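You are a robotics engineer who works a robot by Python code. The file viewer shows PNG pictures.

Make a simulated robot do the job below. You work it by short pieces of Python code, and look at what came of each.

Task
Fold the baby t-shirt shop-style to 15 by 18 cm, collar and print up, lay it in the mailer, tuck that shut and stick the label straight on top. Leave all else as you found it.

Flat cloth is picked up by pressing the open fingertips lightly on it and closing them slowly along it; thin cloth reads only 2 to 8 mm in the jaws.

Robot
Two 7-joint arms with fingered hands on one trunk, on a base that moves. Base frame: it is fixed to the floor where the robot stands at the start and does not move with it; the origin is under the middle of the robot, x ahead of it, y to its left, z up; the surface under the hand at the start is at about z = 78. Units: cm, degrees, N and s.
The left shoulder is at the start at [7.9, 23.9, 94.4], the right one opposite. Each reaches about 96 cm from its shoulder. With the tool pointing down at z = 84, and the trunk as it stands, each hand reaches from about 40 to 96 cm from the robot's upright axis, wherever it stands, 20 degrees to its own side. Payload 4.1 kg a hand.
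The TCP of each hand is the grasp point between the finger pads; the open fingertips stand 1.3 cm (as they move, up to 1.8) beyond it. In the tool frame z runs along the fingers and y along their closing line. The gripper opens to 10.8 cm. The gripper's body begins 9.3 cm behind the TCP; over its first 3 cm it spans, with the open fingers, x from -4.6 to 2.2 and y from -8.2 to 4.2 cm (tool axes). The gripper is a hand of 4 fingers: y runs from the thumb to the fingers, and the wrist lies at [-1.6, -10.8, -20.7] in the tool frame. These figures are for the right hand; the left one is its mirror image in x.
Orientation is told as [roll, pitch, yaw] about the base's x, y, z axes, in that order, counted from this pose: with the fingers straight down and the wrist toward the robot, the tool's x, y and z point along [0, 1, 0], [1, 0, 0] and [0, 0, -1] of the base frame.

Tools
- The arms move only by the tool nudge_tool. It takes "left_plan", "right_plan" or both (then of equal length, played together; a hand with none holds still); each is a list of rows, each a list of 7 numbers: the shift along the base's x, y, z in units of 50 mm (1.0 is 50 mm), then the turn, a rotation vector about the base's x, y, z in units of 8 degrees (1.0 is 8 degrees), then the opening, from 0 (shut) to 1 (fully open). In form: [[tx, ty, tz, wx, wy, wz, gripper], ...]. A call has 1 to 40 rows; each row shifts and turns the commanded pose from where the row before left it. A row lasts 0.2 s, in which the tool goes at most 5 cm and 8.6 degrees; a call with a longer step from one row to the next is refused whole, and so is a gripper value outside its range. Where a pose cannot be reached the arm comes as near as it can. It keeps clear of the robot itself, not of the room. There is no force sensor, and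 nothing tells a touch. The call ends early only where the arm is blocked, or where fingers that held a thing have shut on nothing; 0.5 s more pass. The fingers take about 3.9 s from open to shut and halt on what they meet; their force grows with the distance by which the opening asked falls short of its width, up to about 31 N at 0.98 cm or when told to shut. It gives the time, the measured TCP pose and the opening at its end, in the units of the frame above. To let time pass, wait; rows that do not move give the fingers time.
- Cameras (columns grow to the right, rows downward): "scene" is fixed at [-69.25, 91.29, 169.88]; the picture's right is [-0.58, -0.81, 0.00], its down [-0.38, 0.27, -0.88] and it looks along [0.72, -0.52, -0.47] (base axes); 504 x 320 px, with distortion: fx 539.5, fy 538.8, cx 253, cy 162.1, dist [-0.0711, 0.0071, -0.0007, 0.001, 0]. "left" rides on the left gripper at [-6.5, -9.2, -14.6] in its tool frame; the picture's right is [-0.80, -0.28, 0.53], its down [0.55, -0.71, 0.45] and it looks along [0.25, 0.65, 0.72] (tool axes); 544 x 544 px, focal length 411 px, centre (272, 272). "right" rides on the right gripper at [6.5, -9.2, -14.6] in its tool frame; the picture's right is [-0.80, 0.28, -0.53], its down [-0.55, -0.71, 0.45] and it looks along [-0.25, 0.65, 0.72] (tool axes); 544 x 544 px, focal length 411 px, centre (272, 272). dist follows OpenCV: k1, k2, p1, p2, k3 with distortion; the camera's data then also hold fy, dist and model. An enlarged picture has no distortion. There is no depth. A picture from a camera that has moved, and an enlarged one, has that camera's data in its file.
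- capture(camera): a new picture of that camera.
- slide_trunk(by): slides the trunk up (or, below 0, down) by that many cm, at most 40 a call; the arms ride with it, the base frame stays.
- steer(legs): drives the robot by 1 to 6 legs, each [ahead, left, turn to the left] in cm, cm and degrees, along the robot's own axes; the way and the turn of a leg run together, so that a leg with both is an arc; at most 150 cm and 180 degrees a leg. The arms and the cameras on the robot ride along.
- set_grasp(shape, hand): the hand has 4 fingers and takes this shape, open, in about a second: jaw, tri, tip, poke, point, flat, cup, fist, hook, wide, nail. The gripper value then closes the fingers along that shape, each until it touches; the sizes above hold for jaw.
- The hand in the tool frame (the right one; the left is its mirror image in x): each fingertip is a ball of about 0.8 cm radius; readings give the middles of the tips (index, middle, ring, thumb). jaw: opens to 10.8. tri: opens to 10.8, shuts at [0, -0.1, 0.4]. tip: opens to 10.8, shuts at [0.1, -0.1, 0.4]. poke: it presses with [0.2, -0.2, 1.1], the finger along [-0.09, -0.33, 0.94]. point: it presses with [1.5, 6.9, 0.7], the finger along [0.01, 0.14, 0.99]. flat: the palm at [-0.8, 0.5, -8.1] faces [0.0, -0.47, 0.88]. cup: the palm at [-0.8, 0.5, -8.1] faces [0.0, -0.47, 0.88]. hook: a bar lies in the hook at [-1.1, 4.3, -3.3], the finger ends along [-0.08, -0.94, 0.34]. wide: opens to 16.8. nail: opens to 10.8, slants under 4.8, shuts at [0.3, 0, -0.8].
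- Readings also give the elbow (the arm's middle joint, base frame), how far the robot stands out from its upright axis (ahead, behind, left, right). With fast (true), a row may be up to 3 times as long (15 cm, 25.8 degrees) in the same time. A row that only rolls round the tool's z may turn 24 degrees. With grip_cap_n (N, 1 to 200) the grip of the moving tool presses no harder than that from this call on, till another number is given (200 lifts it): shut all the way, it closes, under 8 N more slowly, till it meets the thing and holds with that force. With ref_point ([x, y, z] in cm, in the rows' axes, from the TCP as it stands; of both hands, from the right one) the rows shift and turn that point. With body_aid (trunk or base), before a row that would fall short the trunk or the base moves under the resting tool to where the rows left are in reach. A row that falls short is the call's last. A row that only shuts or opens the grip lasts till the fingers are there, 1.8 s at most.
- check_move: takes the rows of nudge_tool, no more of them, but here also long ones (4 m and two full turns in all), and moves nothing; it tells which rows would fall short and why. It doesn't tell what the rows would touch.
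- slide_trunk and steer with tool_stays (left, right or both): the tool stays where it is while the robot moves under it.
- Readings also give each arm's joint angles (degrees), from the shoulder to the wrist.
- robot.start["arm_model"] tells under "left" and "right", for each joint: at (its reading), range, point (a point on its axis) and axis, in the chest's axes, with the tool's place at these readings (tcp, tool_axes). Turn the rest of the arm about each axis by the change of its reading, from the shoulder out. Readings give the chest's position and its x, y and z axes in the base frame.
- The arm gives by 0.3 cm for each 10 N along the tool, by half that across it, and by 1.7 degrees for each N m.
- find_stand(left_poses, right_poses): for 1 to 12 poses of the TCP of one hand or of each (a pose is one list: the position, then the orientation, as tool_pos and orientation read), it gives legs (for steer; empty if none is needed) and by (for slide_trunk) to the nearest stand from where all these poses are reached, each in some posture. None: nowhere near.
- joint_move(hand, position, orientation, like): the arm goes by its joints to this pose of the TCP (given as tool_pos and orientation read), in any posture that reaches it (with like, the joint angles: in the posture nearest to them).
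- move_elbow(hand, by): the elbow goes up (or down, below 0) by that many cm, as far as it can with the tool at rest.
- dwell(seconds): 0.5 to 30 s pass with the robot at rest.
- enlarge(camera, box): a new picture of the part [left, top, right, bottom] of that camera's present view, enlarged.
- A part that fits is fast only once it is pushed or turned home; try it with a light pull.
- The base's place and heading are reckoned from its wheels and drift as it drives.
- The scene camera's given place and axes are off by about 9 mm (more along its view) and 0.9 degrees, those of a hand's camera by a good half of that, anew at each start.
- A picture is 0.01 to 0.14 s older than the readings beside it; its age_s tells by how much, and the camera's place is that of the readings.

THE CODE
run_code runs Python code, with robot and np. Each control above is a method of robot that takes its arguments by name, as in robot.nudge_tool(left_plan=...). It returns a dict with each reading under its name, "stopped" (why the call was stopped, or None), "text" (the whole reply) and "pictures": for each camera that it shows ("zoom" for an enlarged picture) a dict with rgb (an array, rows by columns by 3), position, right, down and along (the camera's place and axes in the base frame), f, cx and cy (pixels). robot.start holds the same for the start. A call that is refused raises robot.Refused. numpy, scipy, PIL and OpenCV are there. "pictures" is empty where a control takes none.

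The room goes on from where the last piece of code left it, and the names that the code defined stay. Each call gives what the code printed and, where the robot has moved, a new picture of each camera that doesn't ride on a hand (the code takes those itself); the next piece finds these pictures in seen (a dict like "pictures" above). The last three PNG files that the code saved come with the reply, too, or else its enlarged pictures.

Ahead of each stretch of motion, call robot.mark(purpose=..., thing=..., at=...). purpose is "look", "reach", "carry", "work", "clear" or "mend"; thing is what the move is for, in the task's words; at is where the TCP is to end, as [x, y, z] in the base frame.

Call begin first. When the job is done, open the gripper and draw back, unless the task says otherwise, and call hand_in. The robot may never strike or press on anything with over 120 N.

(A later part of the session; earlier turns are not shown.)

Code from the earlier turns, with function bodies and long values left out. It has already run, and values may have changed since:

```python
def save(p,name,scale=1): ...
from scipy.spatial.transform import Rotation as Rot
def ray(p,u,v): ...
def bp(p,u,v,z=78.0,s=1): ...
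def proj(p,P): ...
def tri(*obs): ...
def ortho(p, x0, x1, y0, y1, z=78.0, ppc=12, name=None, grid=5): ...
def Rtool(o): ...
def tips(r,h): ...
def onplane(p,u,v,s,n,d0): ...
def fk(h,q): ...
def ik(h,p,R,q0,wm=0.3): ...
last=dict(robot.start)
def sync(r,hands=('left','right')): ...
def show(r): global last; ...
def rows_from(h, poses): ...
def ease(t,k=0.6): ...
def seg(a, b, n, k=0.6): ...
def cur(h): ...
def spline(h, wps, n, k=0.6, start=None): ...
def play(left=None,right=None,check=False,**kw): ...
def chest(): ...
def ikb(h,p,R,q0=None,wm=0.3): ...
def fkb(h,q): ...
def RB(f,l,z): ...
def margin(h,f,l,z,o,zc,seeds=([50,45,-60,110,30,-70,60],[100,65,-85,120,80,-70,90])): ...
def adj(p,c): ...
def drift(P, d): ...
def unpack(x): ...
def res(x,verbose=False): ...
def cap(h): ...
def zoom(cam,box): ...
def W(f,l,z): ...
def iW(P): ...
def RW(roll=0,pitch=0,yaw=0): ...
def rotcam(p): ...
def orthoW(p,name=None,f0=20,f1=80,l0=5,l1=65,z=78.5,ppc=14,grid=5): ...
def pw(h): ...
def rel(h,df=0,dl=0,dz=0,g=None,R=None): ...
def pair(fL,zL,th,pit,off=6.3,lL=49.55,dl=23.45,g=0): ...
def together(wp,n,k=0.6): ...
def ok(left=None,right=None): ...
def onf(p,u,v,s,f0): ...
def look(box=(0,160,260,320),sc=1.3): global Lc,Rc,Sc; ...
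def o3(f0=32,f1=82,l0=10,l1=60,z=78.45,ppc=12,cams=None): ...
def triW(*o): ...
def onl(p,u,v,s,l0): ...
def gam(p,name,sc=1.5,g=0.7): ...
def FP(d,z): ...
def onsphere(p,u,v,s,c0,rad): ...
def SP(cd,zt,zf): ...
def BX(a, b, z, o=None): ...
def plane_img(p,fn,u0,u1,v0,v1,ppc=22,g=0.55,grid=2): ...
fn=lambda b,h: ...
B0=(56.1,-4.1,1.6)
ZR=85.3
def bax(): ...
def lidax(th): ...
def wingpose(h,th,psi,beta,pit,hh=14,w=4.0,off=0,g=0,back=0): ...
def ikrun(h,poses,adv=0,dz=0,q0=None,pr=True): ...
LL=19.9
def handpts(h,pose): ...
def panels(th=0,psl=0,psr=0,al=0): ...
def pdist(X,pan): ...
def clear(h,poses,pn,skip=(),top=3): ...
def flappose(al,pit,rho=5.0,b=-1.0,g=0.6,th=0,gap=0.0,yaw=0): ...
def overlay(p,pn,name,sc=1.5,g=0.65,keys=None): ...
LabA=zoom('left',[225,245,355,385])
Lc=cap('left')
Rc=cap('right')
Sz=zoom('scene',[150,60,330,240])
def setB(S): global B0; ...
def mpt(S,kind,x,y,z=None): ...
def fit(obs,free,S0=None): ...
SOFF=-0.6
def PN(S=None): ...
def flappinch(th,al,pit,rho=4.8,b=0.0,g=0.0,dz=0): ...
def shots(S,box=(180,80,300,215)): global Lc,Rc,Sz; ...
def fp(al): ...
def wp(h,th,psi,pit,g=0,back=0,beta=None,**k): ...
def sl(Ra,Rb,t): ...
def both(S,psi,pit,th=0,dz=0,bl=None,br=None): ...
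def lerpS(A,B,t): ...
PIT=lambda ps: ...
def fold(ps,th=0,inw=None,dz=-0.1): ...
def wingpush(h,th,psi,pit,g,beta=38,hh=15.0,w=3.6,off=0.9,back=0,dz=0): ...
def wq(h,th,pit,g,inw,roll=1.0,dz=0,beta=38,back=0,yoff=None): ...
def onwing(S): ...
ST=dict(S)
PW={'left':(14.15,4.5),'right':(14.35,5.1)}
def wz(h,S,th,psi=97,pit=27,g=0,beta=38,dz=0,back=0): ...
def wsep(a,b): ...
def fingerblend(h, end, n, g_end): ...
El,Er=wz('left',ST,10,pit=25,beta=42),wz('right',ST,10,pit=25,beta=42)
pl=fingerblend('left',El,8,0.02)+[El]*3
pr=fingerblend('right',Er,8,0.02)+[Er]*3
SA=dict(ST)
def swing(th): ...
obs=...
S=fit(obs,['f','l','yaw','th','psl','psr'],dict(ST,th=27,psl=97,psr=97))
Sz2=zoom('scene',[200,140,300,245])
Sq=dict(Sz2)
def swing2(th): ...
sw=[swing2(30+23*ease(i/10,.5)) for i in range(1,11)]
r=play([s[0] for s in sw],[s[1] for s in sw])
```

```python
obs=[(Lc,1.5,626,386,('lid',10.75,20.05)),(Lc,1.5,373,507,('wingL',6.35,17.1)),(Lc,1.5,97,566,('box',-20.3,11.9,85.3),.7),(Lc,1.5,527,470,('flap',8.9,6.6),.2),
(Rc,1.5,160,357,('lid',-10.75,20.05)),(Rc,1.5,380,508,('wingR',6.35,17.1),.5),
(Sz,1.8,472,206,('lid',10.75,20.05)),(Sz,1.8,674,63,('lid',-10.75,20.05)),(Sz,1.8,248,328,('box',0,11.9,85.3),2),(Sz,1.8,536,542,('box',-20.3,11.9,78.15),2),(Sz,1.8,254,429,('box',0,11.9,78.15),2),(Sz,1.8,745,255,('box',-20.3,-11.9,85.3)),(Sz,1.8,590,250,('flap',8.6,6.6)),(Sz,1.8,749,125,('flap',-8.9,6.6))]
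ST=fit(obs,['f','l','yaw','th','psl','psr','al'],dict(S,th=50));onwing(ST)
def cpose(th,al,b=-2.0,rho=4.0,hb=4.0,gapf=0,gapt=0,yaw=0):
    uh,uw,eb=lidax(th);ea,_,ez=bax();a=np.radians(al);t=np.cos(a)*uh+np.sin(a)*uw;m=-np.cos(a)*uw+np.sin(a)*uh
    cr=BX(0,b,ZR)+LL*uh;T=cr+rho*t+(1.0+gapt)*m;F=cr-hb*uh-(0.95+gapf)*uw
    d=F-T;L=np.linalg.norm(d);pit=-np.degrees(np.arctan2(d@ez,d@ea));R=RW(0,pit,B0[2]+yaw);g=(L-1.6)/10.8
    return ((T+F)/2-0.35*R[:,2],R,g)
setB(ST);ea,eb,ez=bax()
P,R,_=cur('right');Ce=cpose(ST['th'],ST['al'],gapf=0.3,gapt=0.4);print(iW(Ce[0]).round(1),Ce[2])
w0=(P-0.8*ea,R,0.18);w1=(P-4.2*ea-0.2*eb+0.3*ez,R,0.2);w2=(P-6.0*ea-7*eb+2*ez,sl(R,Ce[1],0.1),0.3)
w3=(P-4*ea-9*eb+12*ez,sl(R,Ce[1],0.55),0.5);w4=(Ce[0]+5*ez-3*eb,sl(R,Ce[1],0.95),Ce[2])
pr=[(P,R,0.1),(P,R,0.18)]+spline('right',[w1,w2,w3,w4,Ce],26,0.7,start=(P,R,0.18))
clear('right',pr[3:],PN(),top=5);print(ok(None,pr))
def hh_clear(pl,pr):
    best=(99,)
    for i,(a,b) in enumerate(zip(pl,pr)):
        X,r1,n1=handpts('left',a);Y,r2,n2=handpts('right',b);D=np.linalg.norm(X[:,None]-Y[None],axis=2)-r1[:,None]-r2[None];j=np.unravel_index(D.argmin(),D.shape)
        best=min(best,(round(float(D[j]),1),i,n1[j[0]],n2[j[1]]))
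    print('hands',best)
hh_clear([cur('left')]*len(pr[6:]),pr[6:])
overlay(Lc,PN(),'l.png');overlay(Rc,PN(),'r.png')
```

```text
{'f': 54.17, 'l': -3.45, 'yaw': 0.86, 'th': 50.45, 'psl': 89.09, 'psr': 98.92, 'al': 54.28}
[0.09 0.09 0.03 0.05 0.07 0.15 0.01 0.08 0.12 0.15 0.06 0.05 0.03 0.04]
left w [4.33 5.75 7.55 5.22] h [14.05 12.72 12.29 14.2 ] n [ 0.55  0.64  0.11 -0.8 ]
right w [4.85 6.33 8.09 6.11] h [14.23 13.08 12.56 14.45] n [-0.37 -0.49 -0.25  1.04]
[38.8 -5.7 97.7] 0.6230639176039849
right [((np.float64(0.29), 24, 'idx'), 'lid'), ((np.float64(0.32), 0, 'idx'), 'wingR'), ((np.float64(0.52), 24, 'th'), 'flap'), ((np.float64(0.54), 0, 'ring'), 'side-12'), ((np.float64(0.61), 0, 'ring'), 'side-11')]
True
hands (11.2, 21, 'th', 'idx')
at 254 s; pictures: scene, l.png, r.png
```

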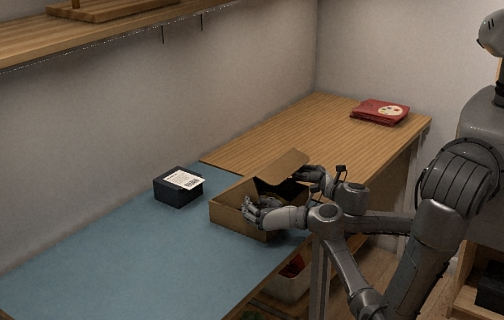

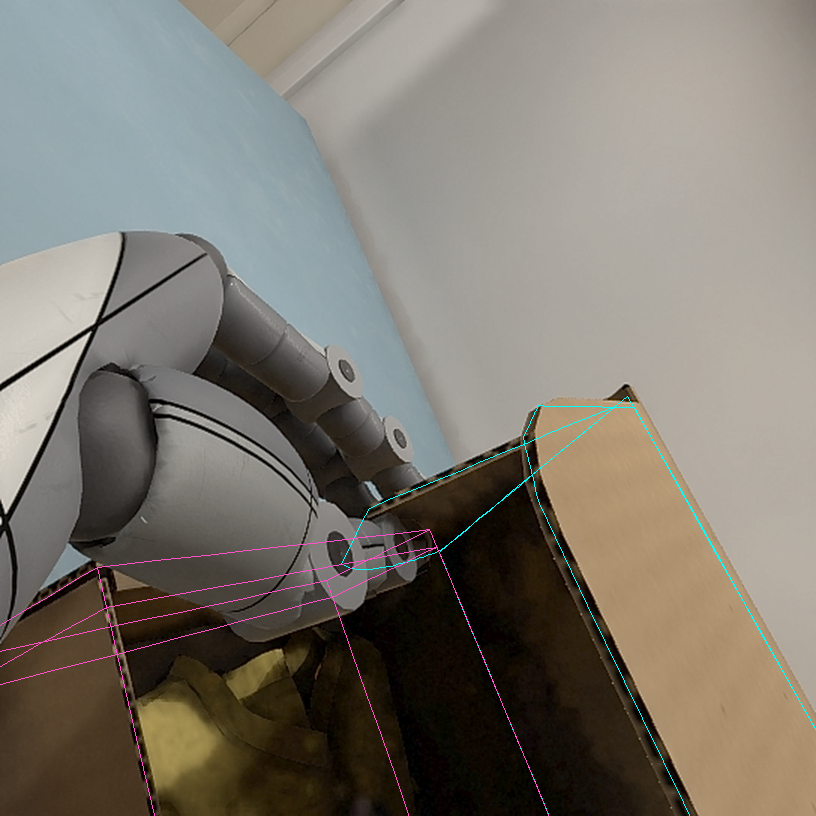

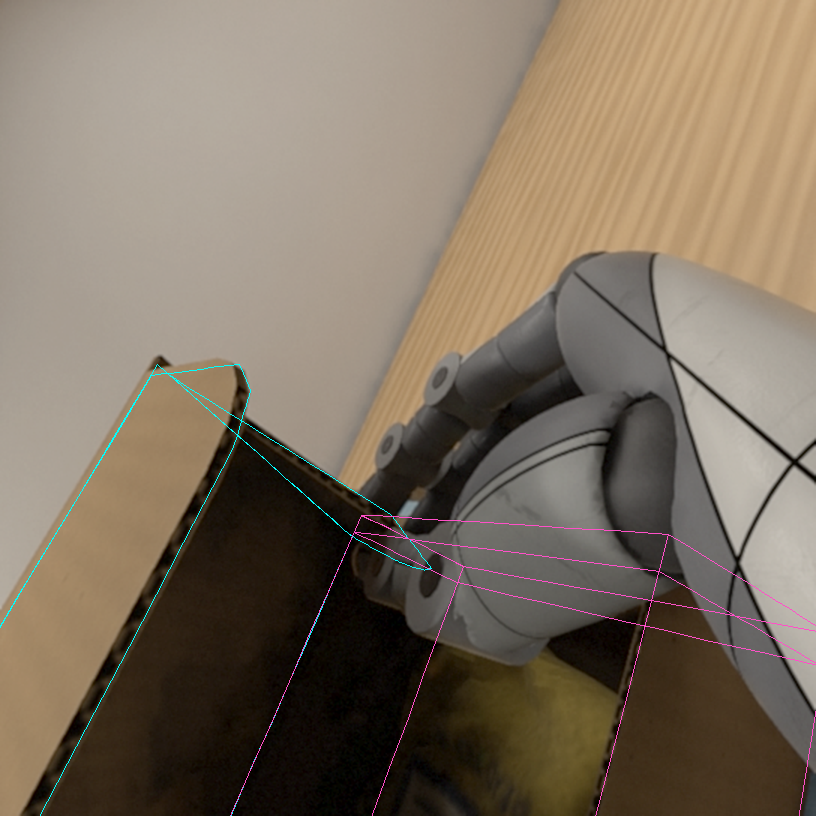

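```python
CB=0.4
Ce=cpose(ST['th'],ST['al'],b=CB,gapf=0.3,gapt=0.4)
w4=(Ce[0]+5*ez-4*eb,sl(R,Ce[1],0.95),Ce[2])
pr=[(P,R,0.1),(P,R,0.18)]+spline('right',[w1,w2,w3,w4,Ce],26,0.7,start=(P,R,0.18))
clear('right',pr[3:],PN(),top=3);print(ok(None,pr));hh_clear([cur('left')]*len(pr[6:]),pr[6:])
robot.mark(purpose='reach',thing='front edge of the mailer lid',at=[float(x) for x in Ce[0]])
r=play(None,pr);pw('left');pw('right')
shots(dict(ST,psl=89,psr=89),box=(195,135,305,250))
```

```text
right [((np.float64(0.29), 24, 'idx'), 'lid'), ((np.float64(0.33), 0, 'idx'), 'wingR'), ((np.float64(0.52), 24, 'th'), 'flap')]
True
hands (9.2, 21, 'th', 'idx')
t 261.2 stopped None base [-22.44, -11.0, 19.7]
  left [35.16, 19.75, 90.08] [-88.8, 6.8, 89.2] w 0.51 q [8.6, 7.1, -37.7, 95.7, -68.5, -58.3, 172.6] elb [-16.81, 19.0, 82.7]
  right [37.52, 10.15, 97.71] [-0.1, 13.7, 20.7] w 6.67 q [68.9, 29.9, -58.8, 105.6, 53.3, -98.9, 78.6] elb [31.2, -26.5, 111.6]
left W [39.77  6.67 90.08] cmd [39.72  6.86 89.97] w 0.51 tips [[-0.91, 0.76, 0.26], [1.09, 1.09, 0.4], [2.85, 0.7, -0.07], [-0.17, -0.56, 0.16]]
   tipsW [[40.34, 7.38, 90.89], [40.46, 7.43, 88.86], [39.78, 7.05, 87.17], [39.74, 6.11, 90.31]]
right W [38.74 -3.16 97.71] cmd [38.73 -3.29 97.69] w 6.67 tips [[0.92, 4.08, 0.51], [-0.84, 4.07, 0.41], [-2.73, 4.07, 0.12], [-0.41, -4.08, 0.35]]
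   tipsW [[42.57, -2.18, 96.25], [42.61, -3.94, 96.35], [42.71, -5.83, 96.63], [34.7, -3.63, 98.34]]
at 261 s; pictures: scene, l.png, r.png, z.png
```

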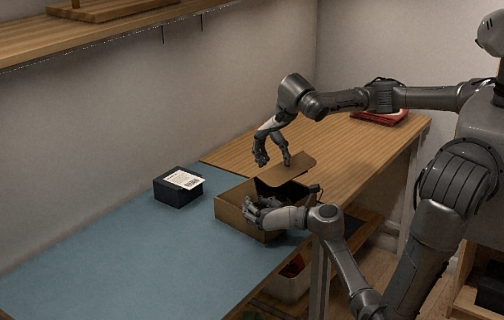

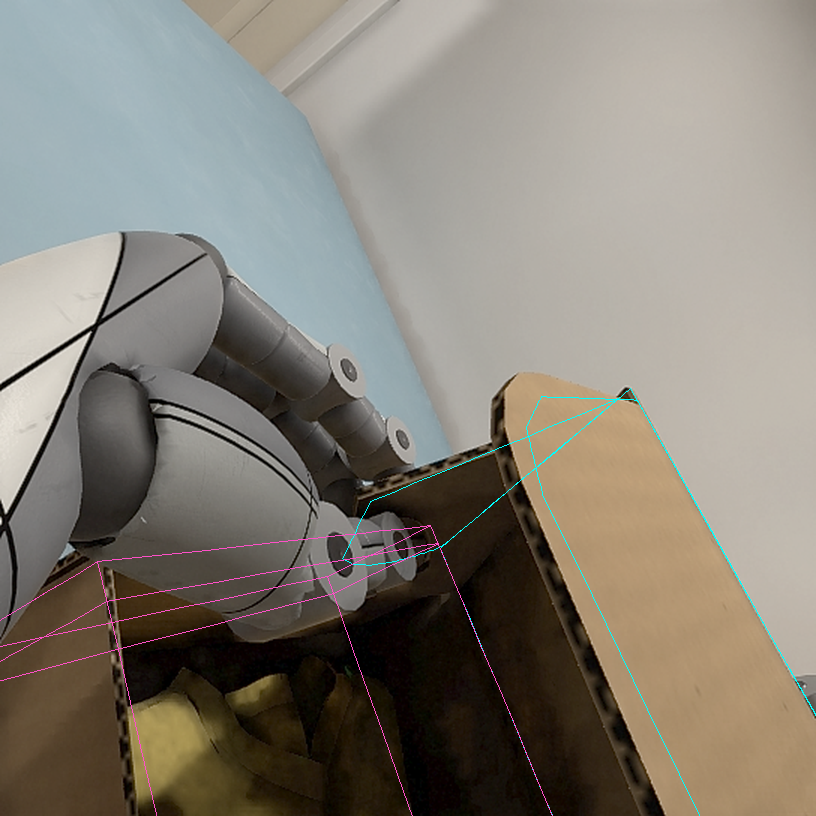

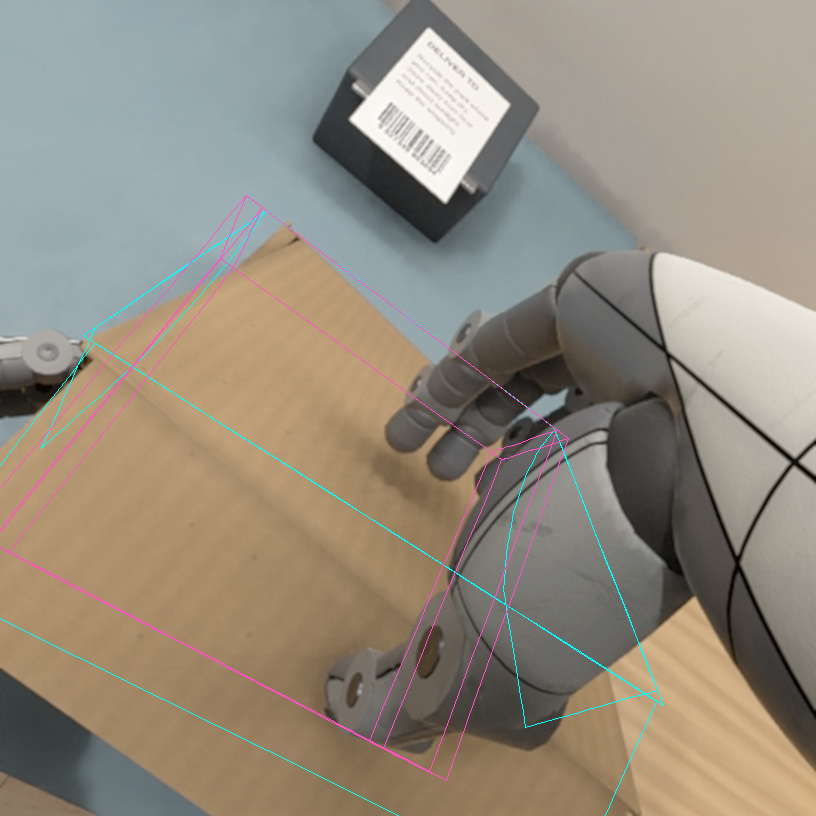

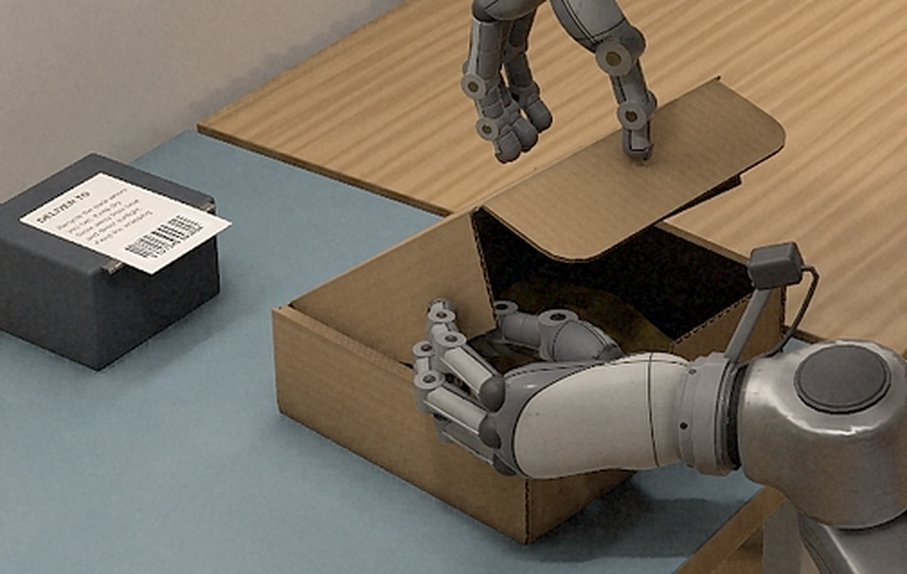

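```python
obs=[(Lc,1.5,627,390,('lid',10.75,20.05)),(Lc,1.5,358,492,('wingL',6.35,17.1)),
(Rc,1.5,83,344,('lid',10.75,20.05)),(Rc,1.5,288,224,('box',0,11.9,85.3)),(Rc,1.5,300,238,('lid',10.62,0.1),.5),
(Sz,1.8,477,207,('lid',10.75,20.05)),(Sz,1.8,718,77,('lid',-10.75,20.05)),(Sz,1.8,273,308,('box',0,11.9,85.3),2),(Sz,1.8,526,544,('box',-20.3,11.9,78.15),2),(Sz,1.8,279,411,('box',0,11.9,78.15),2),(Sz,1.8,590,259,('flap',8.6,6.6)),(Sz,1.8,785,143,('flap',-8.9,6.6))]
ST=fit(obs,['f','l','yaw','th','psl','al'],dict(ST,yaw=-7,psr=89));onwing(ST)
overlay(Rc,PN(),'r.png')
LabB=zoom('right',[200,0,370,170]);gam(LabB,'a.png',1.5,1.0)
LabS=zoom('scene',[150,158,214,212]);gam(LabS,'b.png',1.8,0.9)
for k,nm in((('lid'),0),(('flap'),1)):
    o,u,v,_=PN()[k];D=tips(last,'right')-o;print(k,'b',(D@u).round(2),'v',(D@v).round(2),'n',(D@np.cross(u,v)).round(2))
```

```text
{'f': 52.59, 'l': -5.84, 'yaw': -7.39, 'th': 51.28, 'psl': 85.6, 'psr': 89, 'al': 51.71}
[0.08 0.05 0.06 0.08 0.13 0.05 0.02 0.19 0.07 0.06 0.07 0.05]
left w [4.36 5.87 7.55 4.98] h [14.3  12.95 12.38 14.28] n [ 0.58  0.53 -0.06 -0.81]
right w [-2.26 -2.47 -2.88  0.92] h [14.97 14.82 14.74 22.22] n [12.92 11.18  9.31 10.52]
lid b [ 2.34  0.6  -1.26 -0.11] v [14.97 14.82 14.74 22.22] n [ 2.03  2.28  2.71 -1.1 ]
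flap b [ 2.34  0.6  -1.26 -0.11] v [-4.65 -4.93 -5.33  2.3 ] n [-2.61 -2.57 -2.37  1.14]
at 261 s; pictures: r.png, a.png, b.png
```

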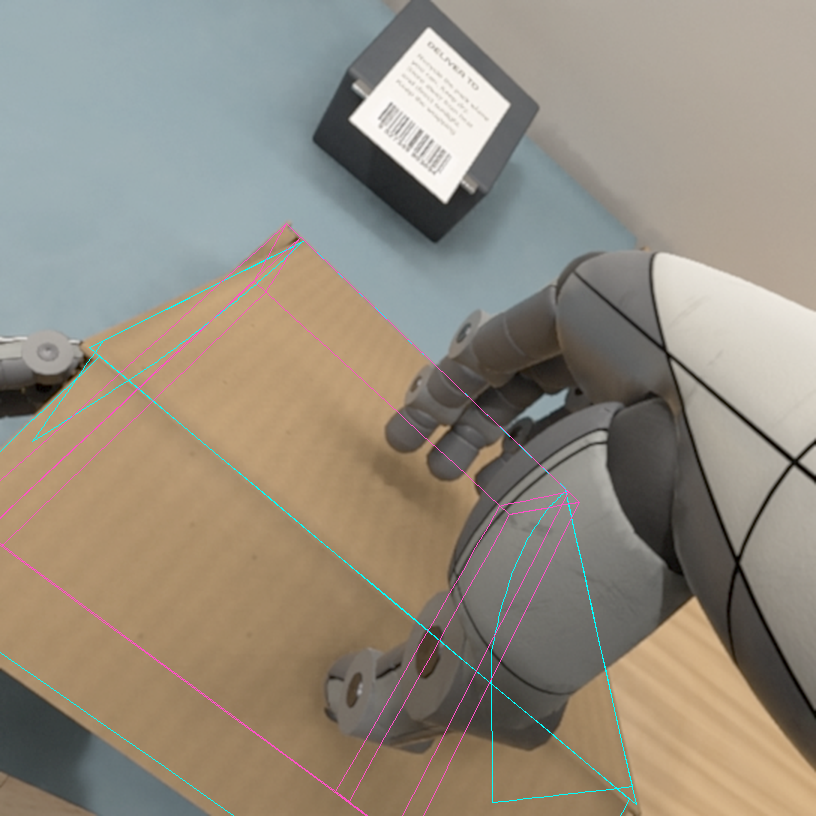

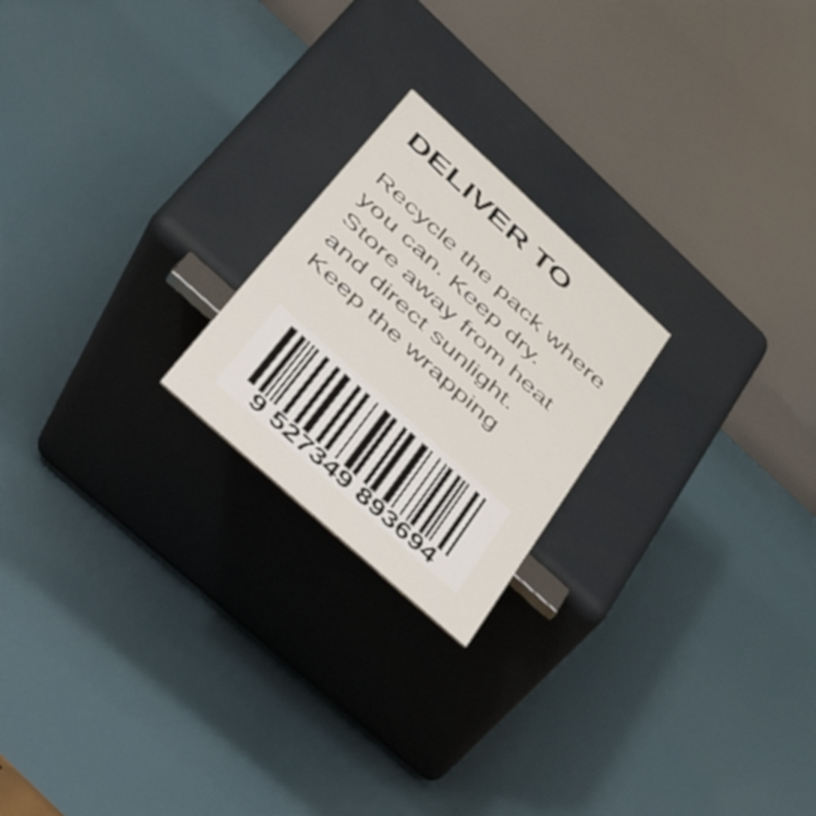

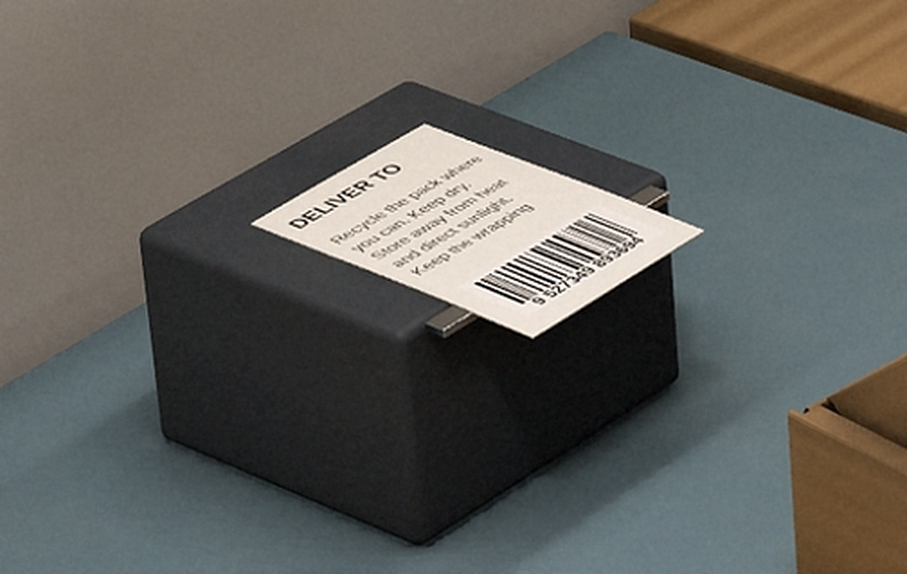

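```python
print('BR',triW((LabB,671,335,1.5),(LabA,452,177,1.5)));print('FL',triW((LabB,160,381,1.5),(LabA,261,738,1.5)));print('bar',triW((LabB,167,273,1.5),(LabA,146,610,1.5)))
Sq=dict(LabS);Sq['position']=LabS['position']-W(0,SOFF,0)
for n,a,b in(('BL',(413,89),(251,220)),('BR',(671,335),(426,124)),('FR',(467,648),(705,231)),('FL',(160,381),(532,337)),('barL',(167,273),(441,331)),('barR',(555,611),(669,196)),('botFL',(40,452),(423,546)),('botFR',(430,780),(677,376))):
    print(n,triW((LabB,*a,1.5),(Sq,*b,1.8)))
setB(ST);ea,eb,ez=bax()
def stoppose(S,b=0.0,g=0.6,gap=0.15,z=83.2,yaw=-82,roll=0):
    setB(S);R=RW(roll,0,B0[2]+yaw);ea,eb,ez=bax()
    X,r_,nm=handpts('left',(np.zeros(3),R,g));sel=[i for i,n in enumerate(nm) if n in('idx','th') and X[i,2]+z<85.6]
    amin=min(X[i]@ea-r_[i] for i in sel)
    return (BX(0.15+gap-amin,b,z),R,g)
Ls=stoppose(ST);print(iW(Ls[0]).round(1));clear('left',[Ls],PN(),top=4)
X,r_,nm=handpts('left',Ls);print('max f',(iW(X)[:,0]+r_)[X[:,2]<87.5].max(), [(n,round(float((x-BX(0,0,0))@ea-r),2)) for x,r,n in zip(X,r_,nm) if n in('idx','th')])
for adv in(8,12,15):
    print(adv);ikrun('left',[Ls],adv,q0=np.array([60,30,-55,100,40,-88,-50.]));ikrun('right',[cpose(52,54,CB),cpose(73,106,CB)],adv)
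hh_clear([Ls]*2,[cpose(52,54,CB),cpose(73,106,CB)])
```

```text
BR (array([74.6 , -0.99, 85.35]), [0.1, 0.1])
FL (array([63.26,  6.87, 85.22]), [0.03, 0.03])
bar (array([65.91,  8.05, 84.99]), [0.09, 0.09])
BL (array([74.49,  6.67, 85.45]), [0.02, 0.02])
BR (array([74.38, -0.93, 85.38]), [0.02, 0.02])
FR (array([63.02, -0.81, 85.29]), [0.01, 0.01])
FL (array([63.12,  6.87, 85.33]), [0.0, 0.0])
barL (array([65.57,  8.05, 85.25]), [0.04, 0.04])
barR (array([65.44, -1.95, 85.23]), [0.06, 0.06])
botFL (array([66.43,  8.77, 77.96]), [0.06, 0.06])
botFR (array([66.27, -2.78, 78.08]), [0.01, 0.01])
[54.1 -6.  83.2]
left [((np.float64(0.2), 0, 'th'), 'back'), ((np.float64(0.2), 0, 'th'), 'lid'), ((np.float64(3.73), 0, 'idx'), 'table'), ((np.float64(3.76), 0, 'cam'), 'wingL')]
max f 57.95831655539207 [('idx', 0.44), ('idx', 0.46), ('idx', 0.48), ('idx', 0.5), ('th', 0.58), ('th', 0.49), ('th', 0.39), ('th', 0.3)]
8
l [ 66.  21. -58.  65.  91. -62. -45.] e0.00 m44 elbow [ 28.  25. 108.] wrist [ 56.   5. 104.]
r [ 97.  41. -96. 126.  65. -78. 118.] e0.00 m18 elbow [ 29. -37. 130.] wrist [ 30.  -4. 119.]
r [  95.   14. -130.  129.   24. -115.  162.] e0.02 m0 elbow [ 31. -21. 122.] wrist [ 14.  -2. 100.]
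12
l [ 63.  26. -61.  79.  87. -59. -36.] e0.00 m49 elbow [ 31.  29. 107.] wrist [ 56.   5. 104.]
r [ 98.  40. -97. 133.  64. -80. 125.] e0.00 m11 elbow [ 33. -37. 130.] wrist [ 30.  -4. 119.]
r [ 101.    8. -133.  134.   32. -115.  172.] e0.98 m0 elbow [ 34. -17. 125.] wrist [ 14.  -2. 100.]
15
l [ 61.  30. -63.  87.  85. -57. -30.] e0.00 m53 elbow [ 33.  31. 107.] wrist [ 56.   5. 104.]
r [ 99.  40. -97. 138.  64. -81. 130.] e0.01 m6 elbow [ 36. -36. 131.] wrist [ 30.  -4. 119.]
r [ 101.    7. -132.  137.   34. -115.  172.] e2.77 m0 elbow [ 37. -16. 125.] wrist [ 14.  -2. 100.]
hands (4.5, 0, 'cam', 'idx2')
at 261 s; pictures: none, as the robot has not moved
```

```python
LAB=dict(f0=63.15,f1=74.45,l0=-0.85,l1=6.8,z=85.33,bar=65.5,yaw=-0.9)
setB(ST);ea,eb,ez=bax()
HB=6.0
for adv in(6,8):
    print(adv);ikrun('left',[Ls],adv,q0=np.array([60,30,-55,100,40,-88,-50.]))
    ikrun('right',[cpose(52,54,CB,hb=HB),cpose(60,106,CB,hb=HB),cpose(74,106,CB,hb=HB)],adv,q0=np.array([45,20,-40,120,20,-100,80.]))
print([(round(c[2],2),iW(c[0]).round(1)) for c in[cpose(52,54,CB,hb=HB),cpose(60,106,CB,hb=HB),cpose(74,106,CB,hb=HB)]])
hh_clear([Ls]*3,[cpose(52,54,CB,hb=HB),cpose(60,106,CB,hb=HB),cpose(74,106,CB,hb=HB)])
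Ce=cpose(ST['th'],ST['al'],b=CB,hb=HB,gapf=0.15,gapt=0.25)
pr=seg(cur('right'),Ce,6)
P,R,_=cur('left')
Lup=(W(46.5,15,99),RW(0,0,-50),0.5)
w1=(P-4.2*ea+0.2*eb+0.3*ez,R,0.2);w2=(P-6.0*ea+7*eb+2*ez,sl(R,Lup[1],0.1),0.3);w3=(P-1*ea+11*eb+7*ez,sl(R,Lup[1],0.55),0.4)
pl=[(P,R,0)]*5+[(P,R,0.1),(P,R,0.18)]+spline('left',[w1,w2,w3,Lup],30,0.7,start=(P,R,0.18))
clear('left',pl[9:],PN(),top=4);print(ok(pl,pr));hh_clear(pl,pr+[pr[-1]]*40)
print(max(np.degrees(Rot.from_matrix(b[1]@a[1].T).magnitude()) for a,b in zip(pl,pl[1:])))
```

```text
6
l [ 68.  18. -57.  57.  92. -64. -50.] e0.00 m41 elbow [ 26.  22. 108.] wrist [ 56.   5. 104.]
r [ 95.  40. -94. 118.  71. -75. 109.] e0.00 m26 elbow [ 27. -37. 129.] wrist [ 33.  -5. 119.]
r [  88.   34. -104.  128.   33.  -93.  130.] e0.00 m16 elbow [ 28. -35. 122.] wrist [ 23.  -3. 111.]
r [ 15.  -0. -50. 113. -42. -88.  52.] e0.00 m23 elbow [  0. -24.  84.] wrist [ 17.  -2. 103.]
8
l [ 66.  21. -58.  65.  91. -62. -45.] e0.00 m44 elbow [ 28.  25. 108.] wrist [ 56.   5. 104.]
r [ 96.  41. -94. 122.  70. -75. 113.] e0.00 m22 elbow [ 29. -37. 129.] wrist [ 33.  -5. 119.]
r [  89.   33. -105.  131.   34.  -95.  133.] e0.00 m13 elbow [ 30. -34. 123.] wrist [ 23.  -3. 111.]
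r [ 12.  -1. -51. 115. -44. -89.  51.] e0.00 m22 elbow [  1. -23.  83.] wrist [ 17.  -2. 103.]
[(np.float64(0.76), array([37.8, -3.5, 96.3])), (np.float64(0.57), array([37.3, -3.5, 92.7])), (np.float64(0.57), array([36. , -3.3, 88.7]))]
hands (3.7, 0, 'cam', 'idx2')
left [((np.float64(1.06), 0, 'idx'), 'wingL'), ((np.float64(1.23), 0, 'ring'), 'side12'), ((np.float64(1.77), 0, 'ring'), 'front'), ((np.float64(1.77), 0, 'ring'), 'side11')]
True
hands (8.5, 6, 'th', 'idx')
6.7098067953759415
at 261 s; pictures: scene
```

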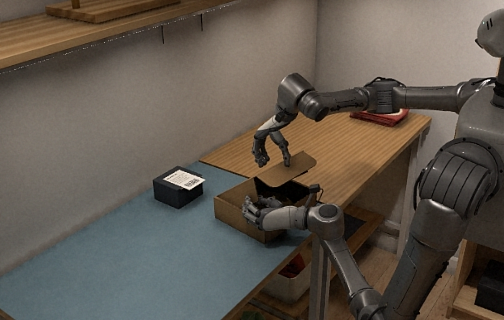

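```python
pl=[(P,R,0)]*4+[(P,R,0.1),(P,R,0.18)]+spline('left',[w1,w2,w3,Lup],25,0.7,start=(P,R,0.18))
robot.mark(purpose='reach',thing='back wall of the mailer',at=[float(x) for x in Ls[0]])
r=play(pl,pr);pw('left');pw('right')
shots(dict(ST,psl=87,psr=87),box=(195,135,305,250))
```

```text
t 268.5 stopped None base [-22.44, -11.0, 19.7]
  left [38.8, 29.68, 99.02] [-0.1, 0.4, -30.2] w 5.3 q [114.2, 51.2, -145.9, 91.6, 19.2, 16.8, 95.5] elb [2.1, 38.9, 139.5]
  right [36.9, 9.58, 96.81] [0.0, 18.9, 12.4] w 8.62 q [68.6, 29.2, -57.9, 104.0, 57.4, -102.5, 85.8] elb [31.1, -26.1, 111.3]
left W [46.56 14.78 99.02] cmd [46.5 15.  99. ] w 5.3 tips [[-0.87, 3.44, 0.37], [0.97, 3.5, 0.33], [2.88, 3.49, 0.05], [0.32, -3.46, 0.33]]
   tipsW [[48.1, 11.59, 98.63], [49.55, 12.73, 98.66], [51.01, 13.96, 98.94], [44.58, 17.64, 98.71]]
right W [37.96 -3.49 96.81] cmd [37.95 -3.54 96.79] w 8.62 tips [[0.87, 4.95, 0.57], [-0.94, 4.83, 0.31], [-2.8, 4.99, 0.15], [-0.54, -5.0, 0.27]]
   tipsW [[42.54, -3.2, 94.67], [42.27, -4.99, 94.95], [42.24, -6.86, 95.05], [33.12, -3.4, 98.17]]
at 269 s; pictures: scene, l.png, r.png, z.png
```

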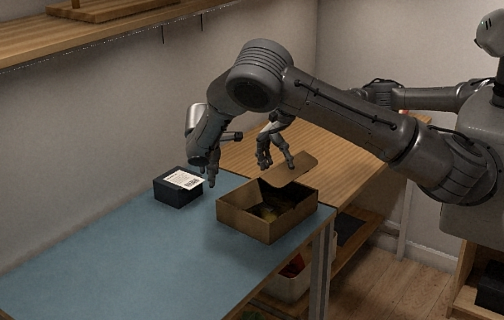

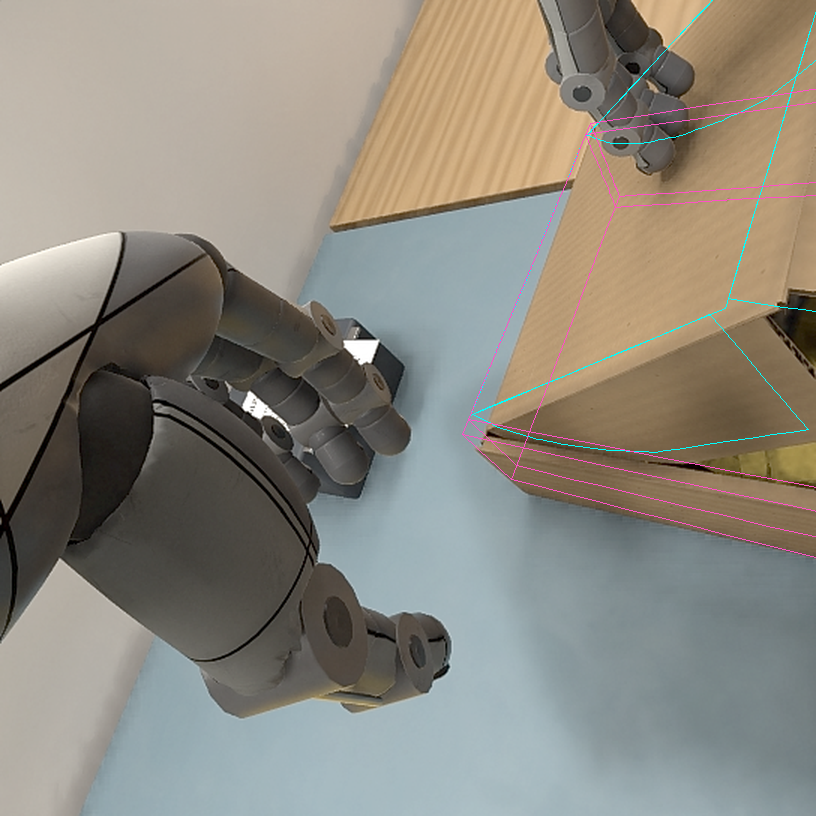

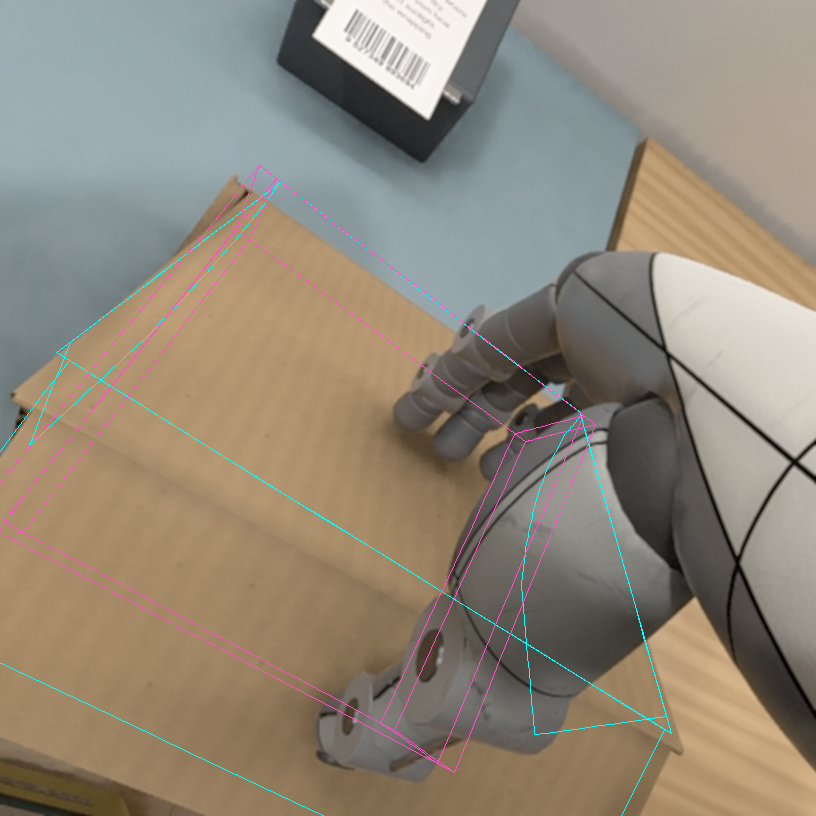

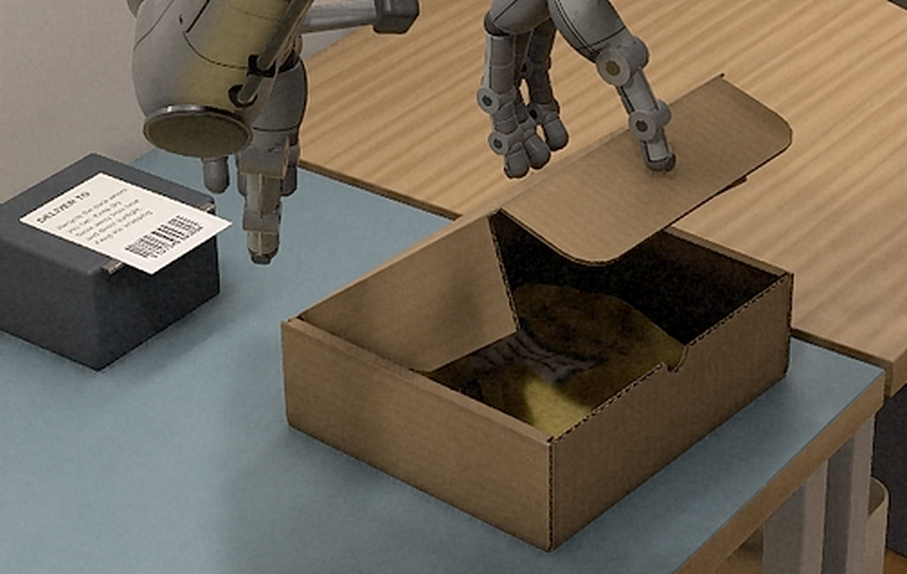

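```python
obs=[(Lc,1.5,781,304,('lid',10.75,20.05)),(Lc,1.5,477,448,('box',0,11.9,85.3)),(Lc,1.5,526,492,('box',0,11.9,78.15)),
(Rc,1.5,13,396,('lid',10.75,20.05)),(Rc,1.5,683,752,('lid',-10.75,20.05)),(Rc,1.5,235,176,('box',0,11.9,85.3)),
(Sz,1.8,492,211,('lid',10.75,20.05)),(Sz,1.8,722,75,('lid',-10.75,20.05)),(Sz,1.8,281,322,('box',0,11.9,85.3),2),(Sz,1.8,549,550,('box',-20.3,11.9,78.15),2),(Sz,1.8,288,423,('box',0,11.9,78.15),2),(Sz,1.8,787,374,('box',-20.3,-11.9,78.15),2),(Sz,1.8,604,262,('flap',8.6,6.6)),(Sz,1.8,791,140,('flap',-8.9,6.6))]
ST=fit(obs,['f','l','yaw','th','al'],dict(ST,psl=87,psr=87))
def ronlid(S=None):
    for k in('lid','flap'):
        o,u,v,_=PN(S)[k];D=tips(last,'right')-o;print(k,'b',(D@u).round(2),'v',(D@v).round(2),'n',(D@np.cross(u,v)).round(2))
    setB(ST)
ronlid()
overlay(Rc,PN(),'r.png');overlay(Lc,PN(),'l.png')
p,R_,pts=fkb('left',np.array(last['left_joint angles']));print(iW(pts).round(0))
Ls=stoppose(ST);print(iW(Ls[0]))
for adv in(0,4,6):
    ikrun('left',[Ls],adv,q0=np.array([60,30,-55,100,40,-88,-50.]));ikrun('left',[Ls],adv)
ikrun('left',[cur('left')],0,q0=np.array([60,30,-55,100,40,-88,-20.]))
```

```text
{'f': 51.8, 'l': -5.15, 'yaw': -4.83, 'th': 50.63, 'psl': 87, 'psr': 87, 'al': 53.65}
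[0.1  0.11 0.07 0.08 0.1  0.06 0.03 0.03 0.13 0.12 0.03 0.11 0.11 0.07]
lid b [ 1.17 -0.64 -2.51  0.17] v [13.21 13.47 13.44 22.67] n [ 1.28  1.43  1.58 -1.95]
flap b [ 1.17 -0.64 -2.51  0.17] v [-5.   -4.96 -5.1   3.22] n [-4.63 -4.33 -4.26  1.08]
[[-17.  14. 120.]
 [-15.  20. 123.]
 [ -7.  25. 129.]
 [ 15.  36. 139.]
 [ 24.  34. 133.]
 [ 41.  24. 120.]
 [ 43.  21. 116.]]
[53.37 -5.29 83.2 ]
l [ 76.   5. -46.  21.  91. -68. -69.] e0.56 m19 elbow [ 21.  13. 112.] wrist [ 54.   6. 104.]
l [  81.    8. -147.   15.   23.   61.   84.] e1.08 m0 elbow [ 21.  16. 112.] wrist [ 54.   6. 104.]
l [ 68.  18. -56.  54.  91. -63. -49.] e0.00 m41 elbow [ 25.  22. 108.] wrist [ 54.   6. 104.]
l [ 74.  17. -84.  28. -48.  58. 100.] e0.00 m26 elbow [ 25.  21. 111.] wrist [ 54.   6. 104.]
l [ 66.  21. -58.  63.  90. -62. -44.] e0.00 m44 elbow [ 26.  25. 108.] wrist [ 54.   6. 104.]
l [ 71.  21. -78.  38. -58.  56. 106.] e0.00 m36 elbow [ 27.  24. 110.] wrist [ 54.   6. 104.]
l [ 68.  58. -61. 100.  83. -55.   5.] e0.00 m44 elbow [ 14.  45. 118.] wrist [ 41.  24. 120.]
at 269 s; pictures: r.png, l.png
```

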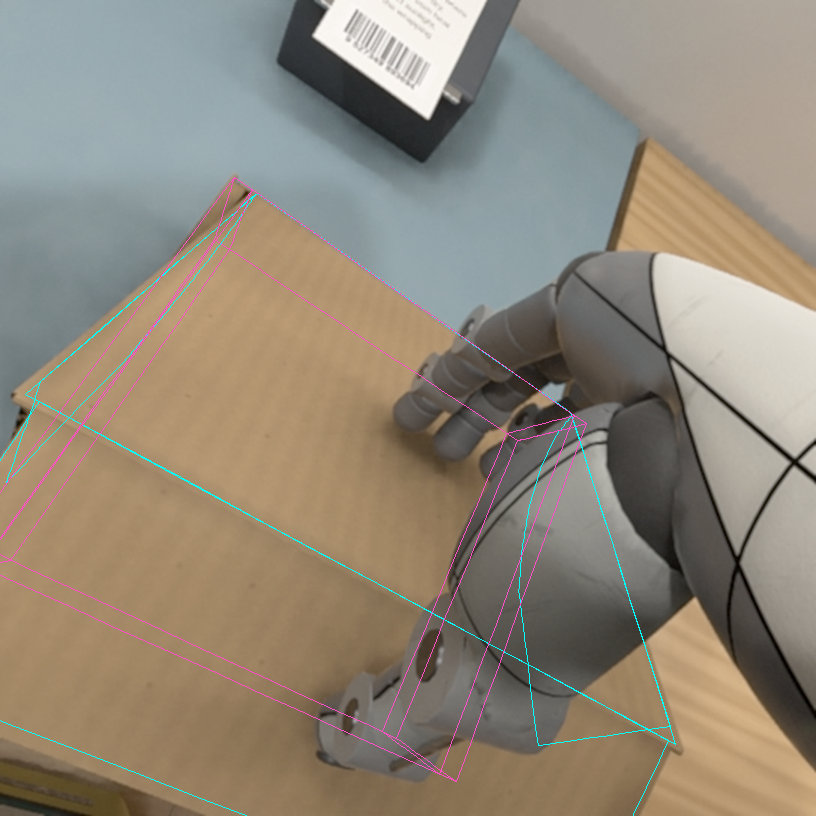

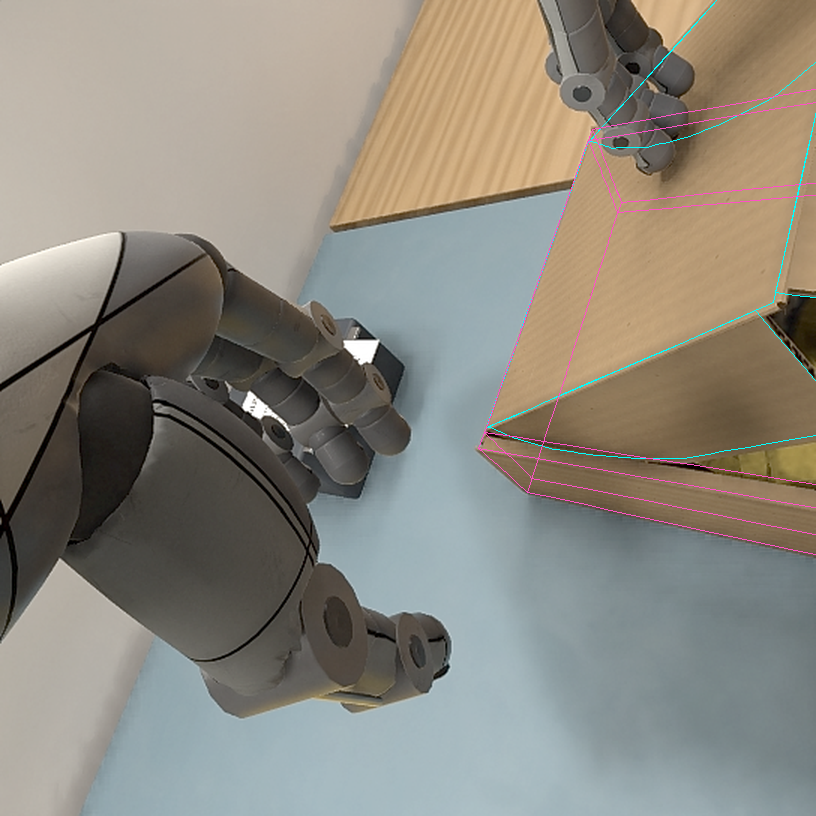

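```python
robot.mark(purpose='reach',thing='back wall of the mailer',at=[float(x) for x in Ls[0]])
r=robot.steer(legs=[[6,0,0]],tool_stays='right');show(r);sync(r);pw('left');pw('right')
print(iW(np.r_[r['robot x, y, heading'][:2],0]) if 'robot x, y, heading' in r else '')
shots(ST,box=(195,135,305,250))
```

```text
t 270.7 stopped None base [-16.51, -9.12, 19.8]
  left [44.38, 31.76, 99.01] [-0.1, 0.4, -30.2] w 5.3 q [114.1, 51.1, -145.8, 91.6, 19.3, 16.8, 95.5] elb [7.7, 41.0, 139.5]
  right [36.82, 9.62, 96.79] [0.0, 18.8, 12.5] w 8.46 q [66.1, 30.7, -58.1, 116.1, 58.2, -107.3, 94.3] elb [36.5, -25.7, 110.1]
left W [52.51 14.85 99.01] cmd [52.51 14.85 99.01] w 5.3 tips [[-0.87, 3.44, 0.37], [0.97, 3.5, 0.33], [2.88, 3.49, 0.05], [0.32, -3.46, 0.33]]
   tipsW [[54.06, 11.66, 98.62], [55.51, 12.79, 98.65], [56.96, 14.03, 98.93], [50.53, 17.71, 98.7]]
right W [37.9  -3.42 96.79] cmd [37.9  -3.42 96.79] w 8.46 tips [[0.87, 4.95, 0.57], [-0.94, 4.83, 0.31], [-2.8, 4.99, 0.15], [-0.54, -5.0, 0.27]]
   tipsW [[42.48, -3.13, 94.66], [42.22, -4.92, 94.94], [42.18, -6.79, 95.04], [33.05, -3.34, 98.15]]
[-18.62  -2.99   0.  ]
at 271 s; pictures: scene, l.png, r.png, z.png
```

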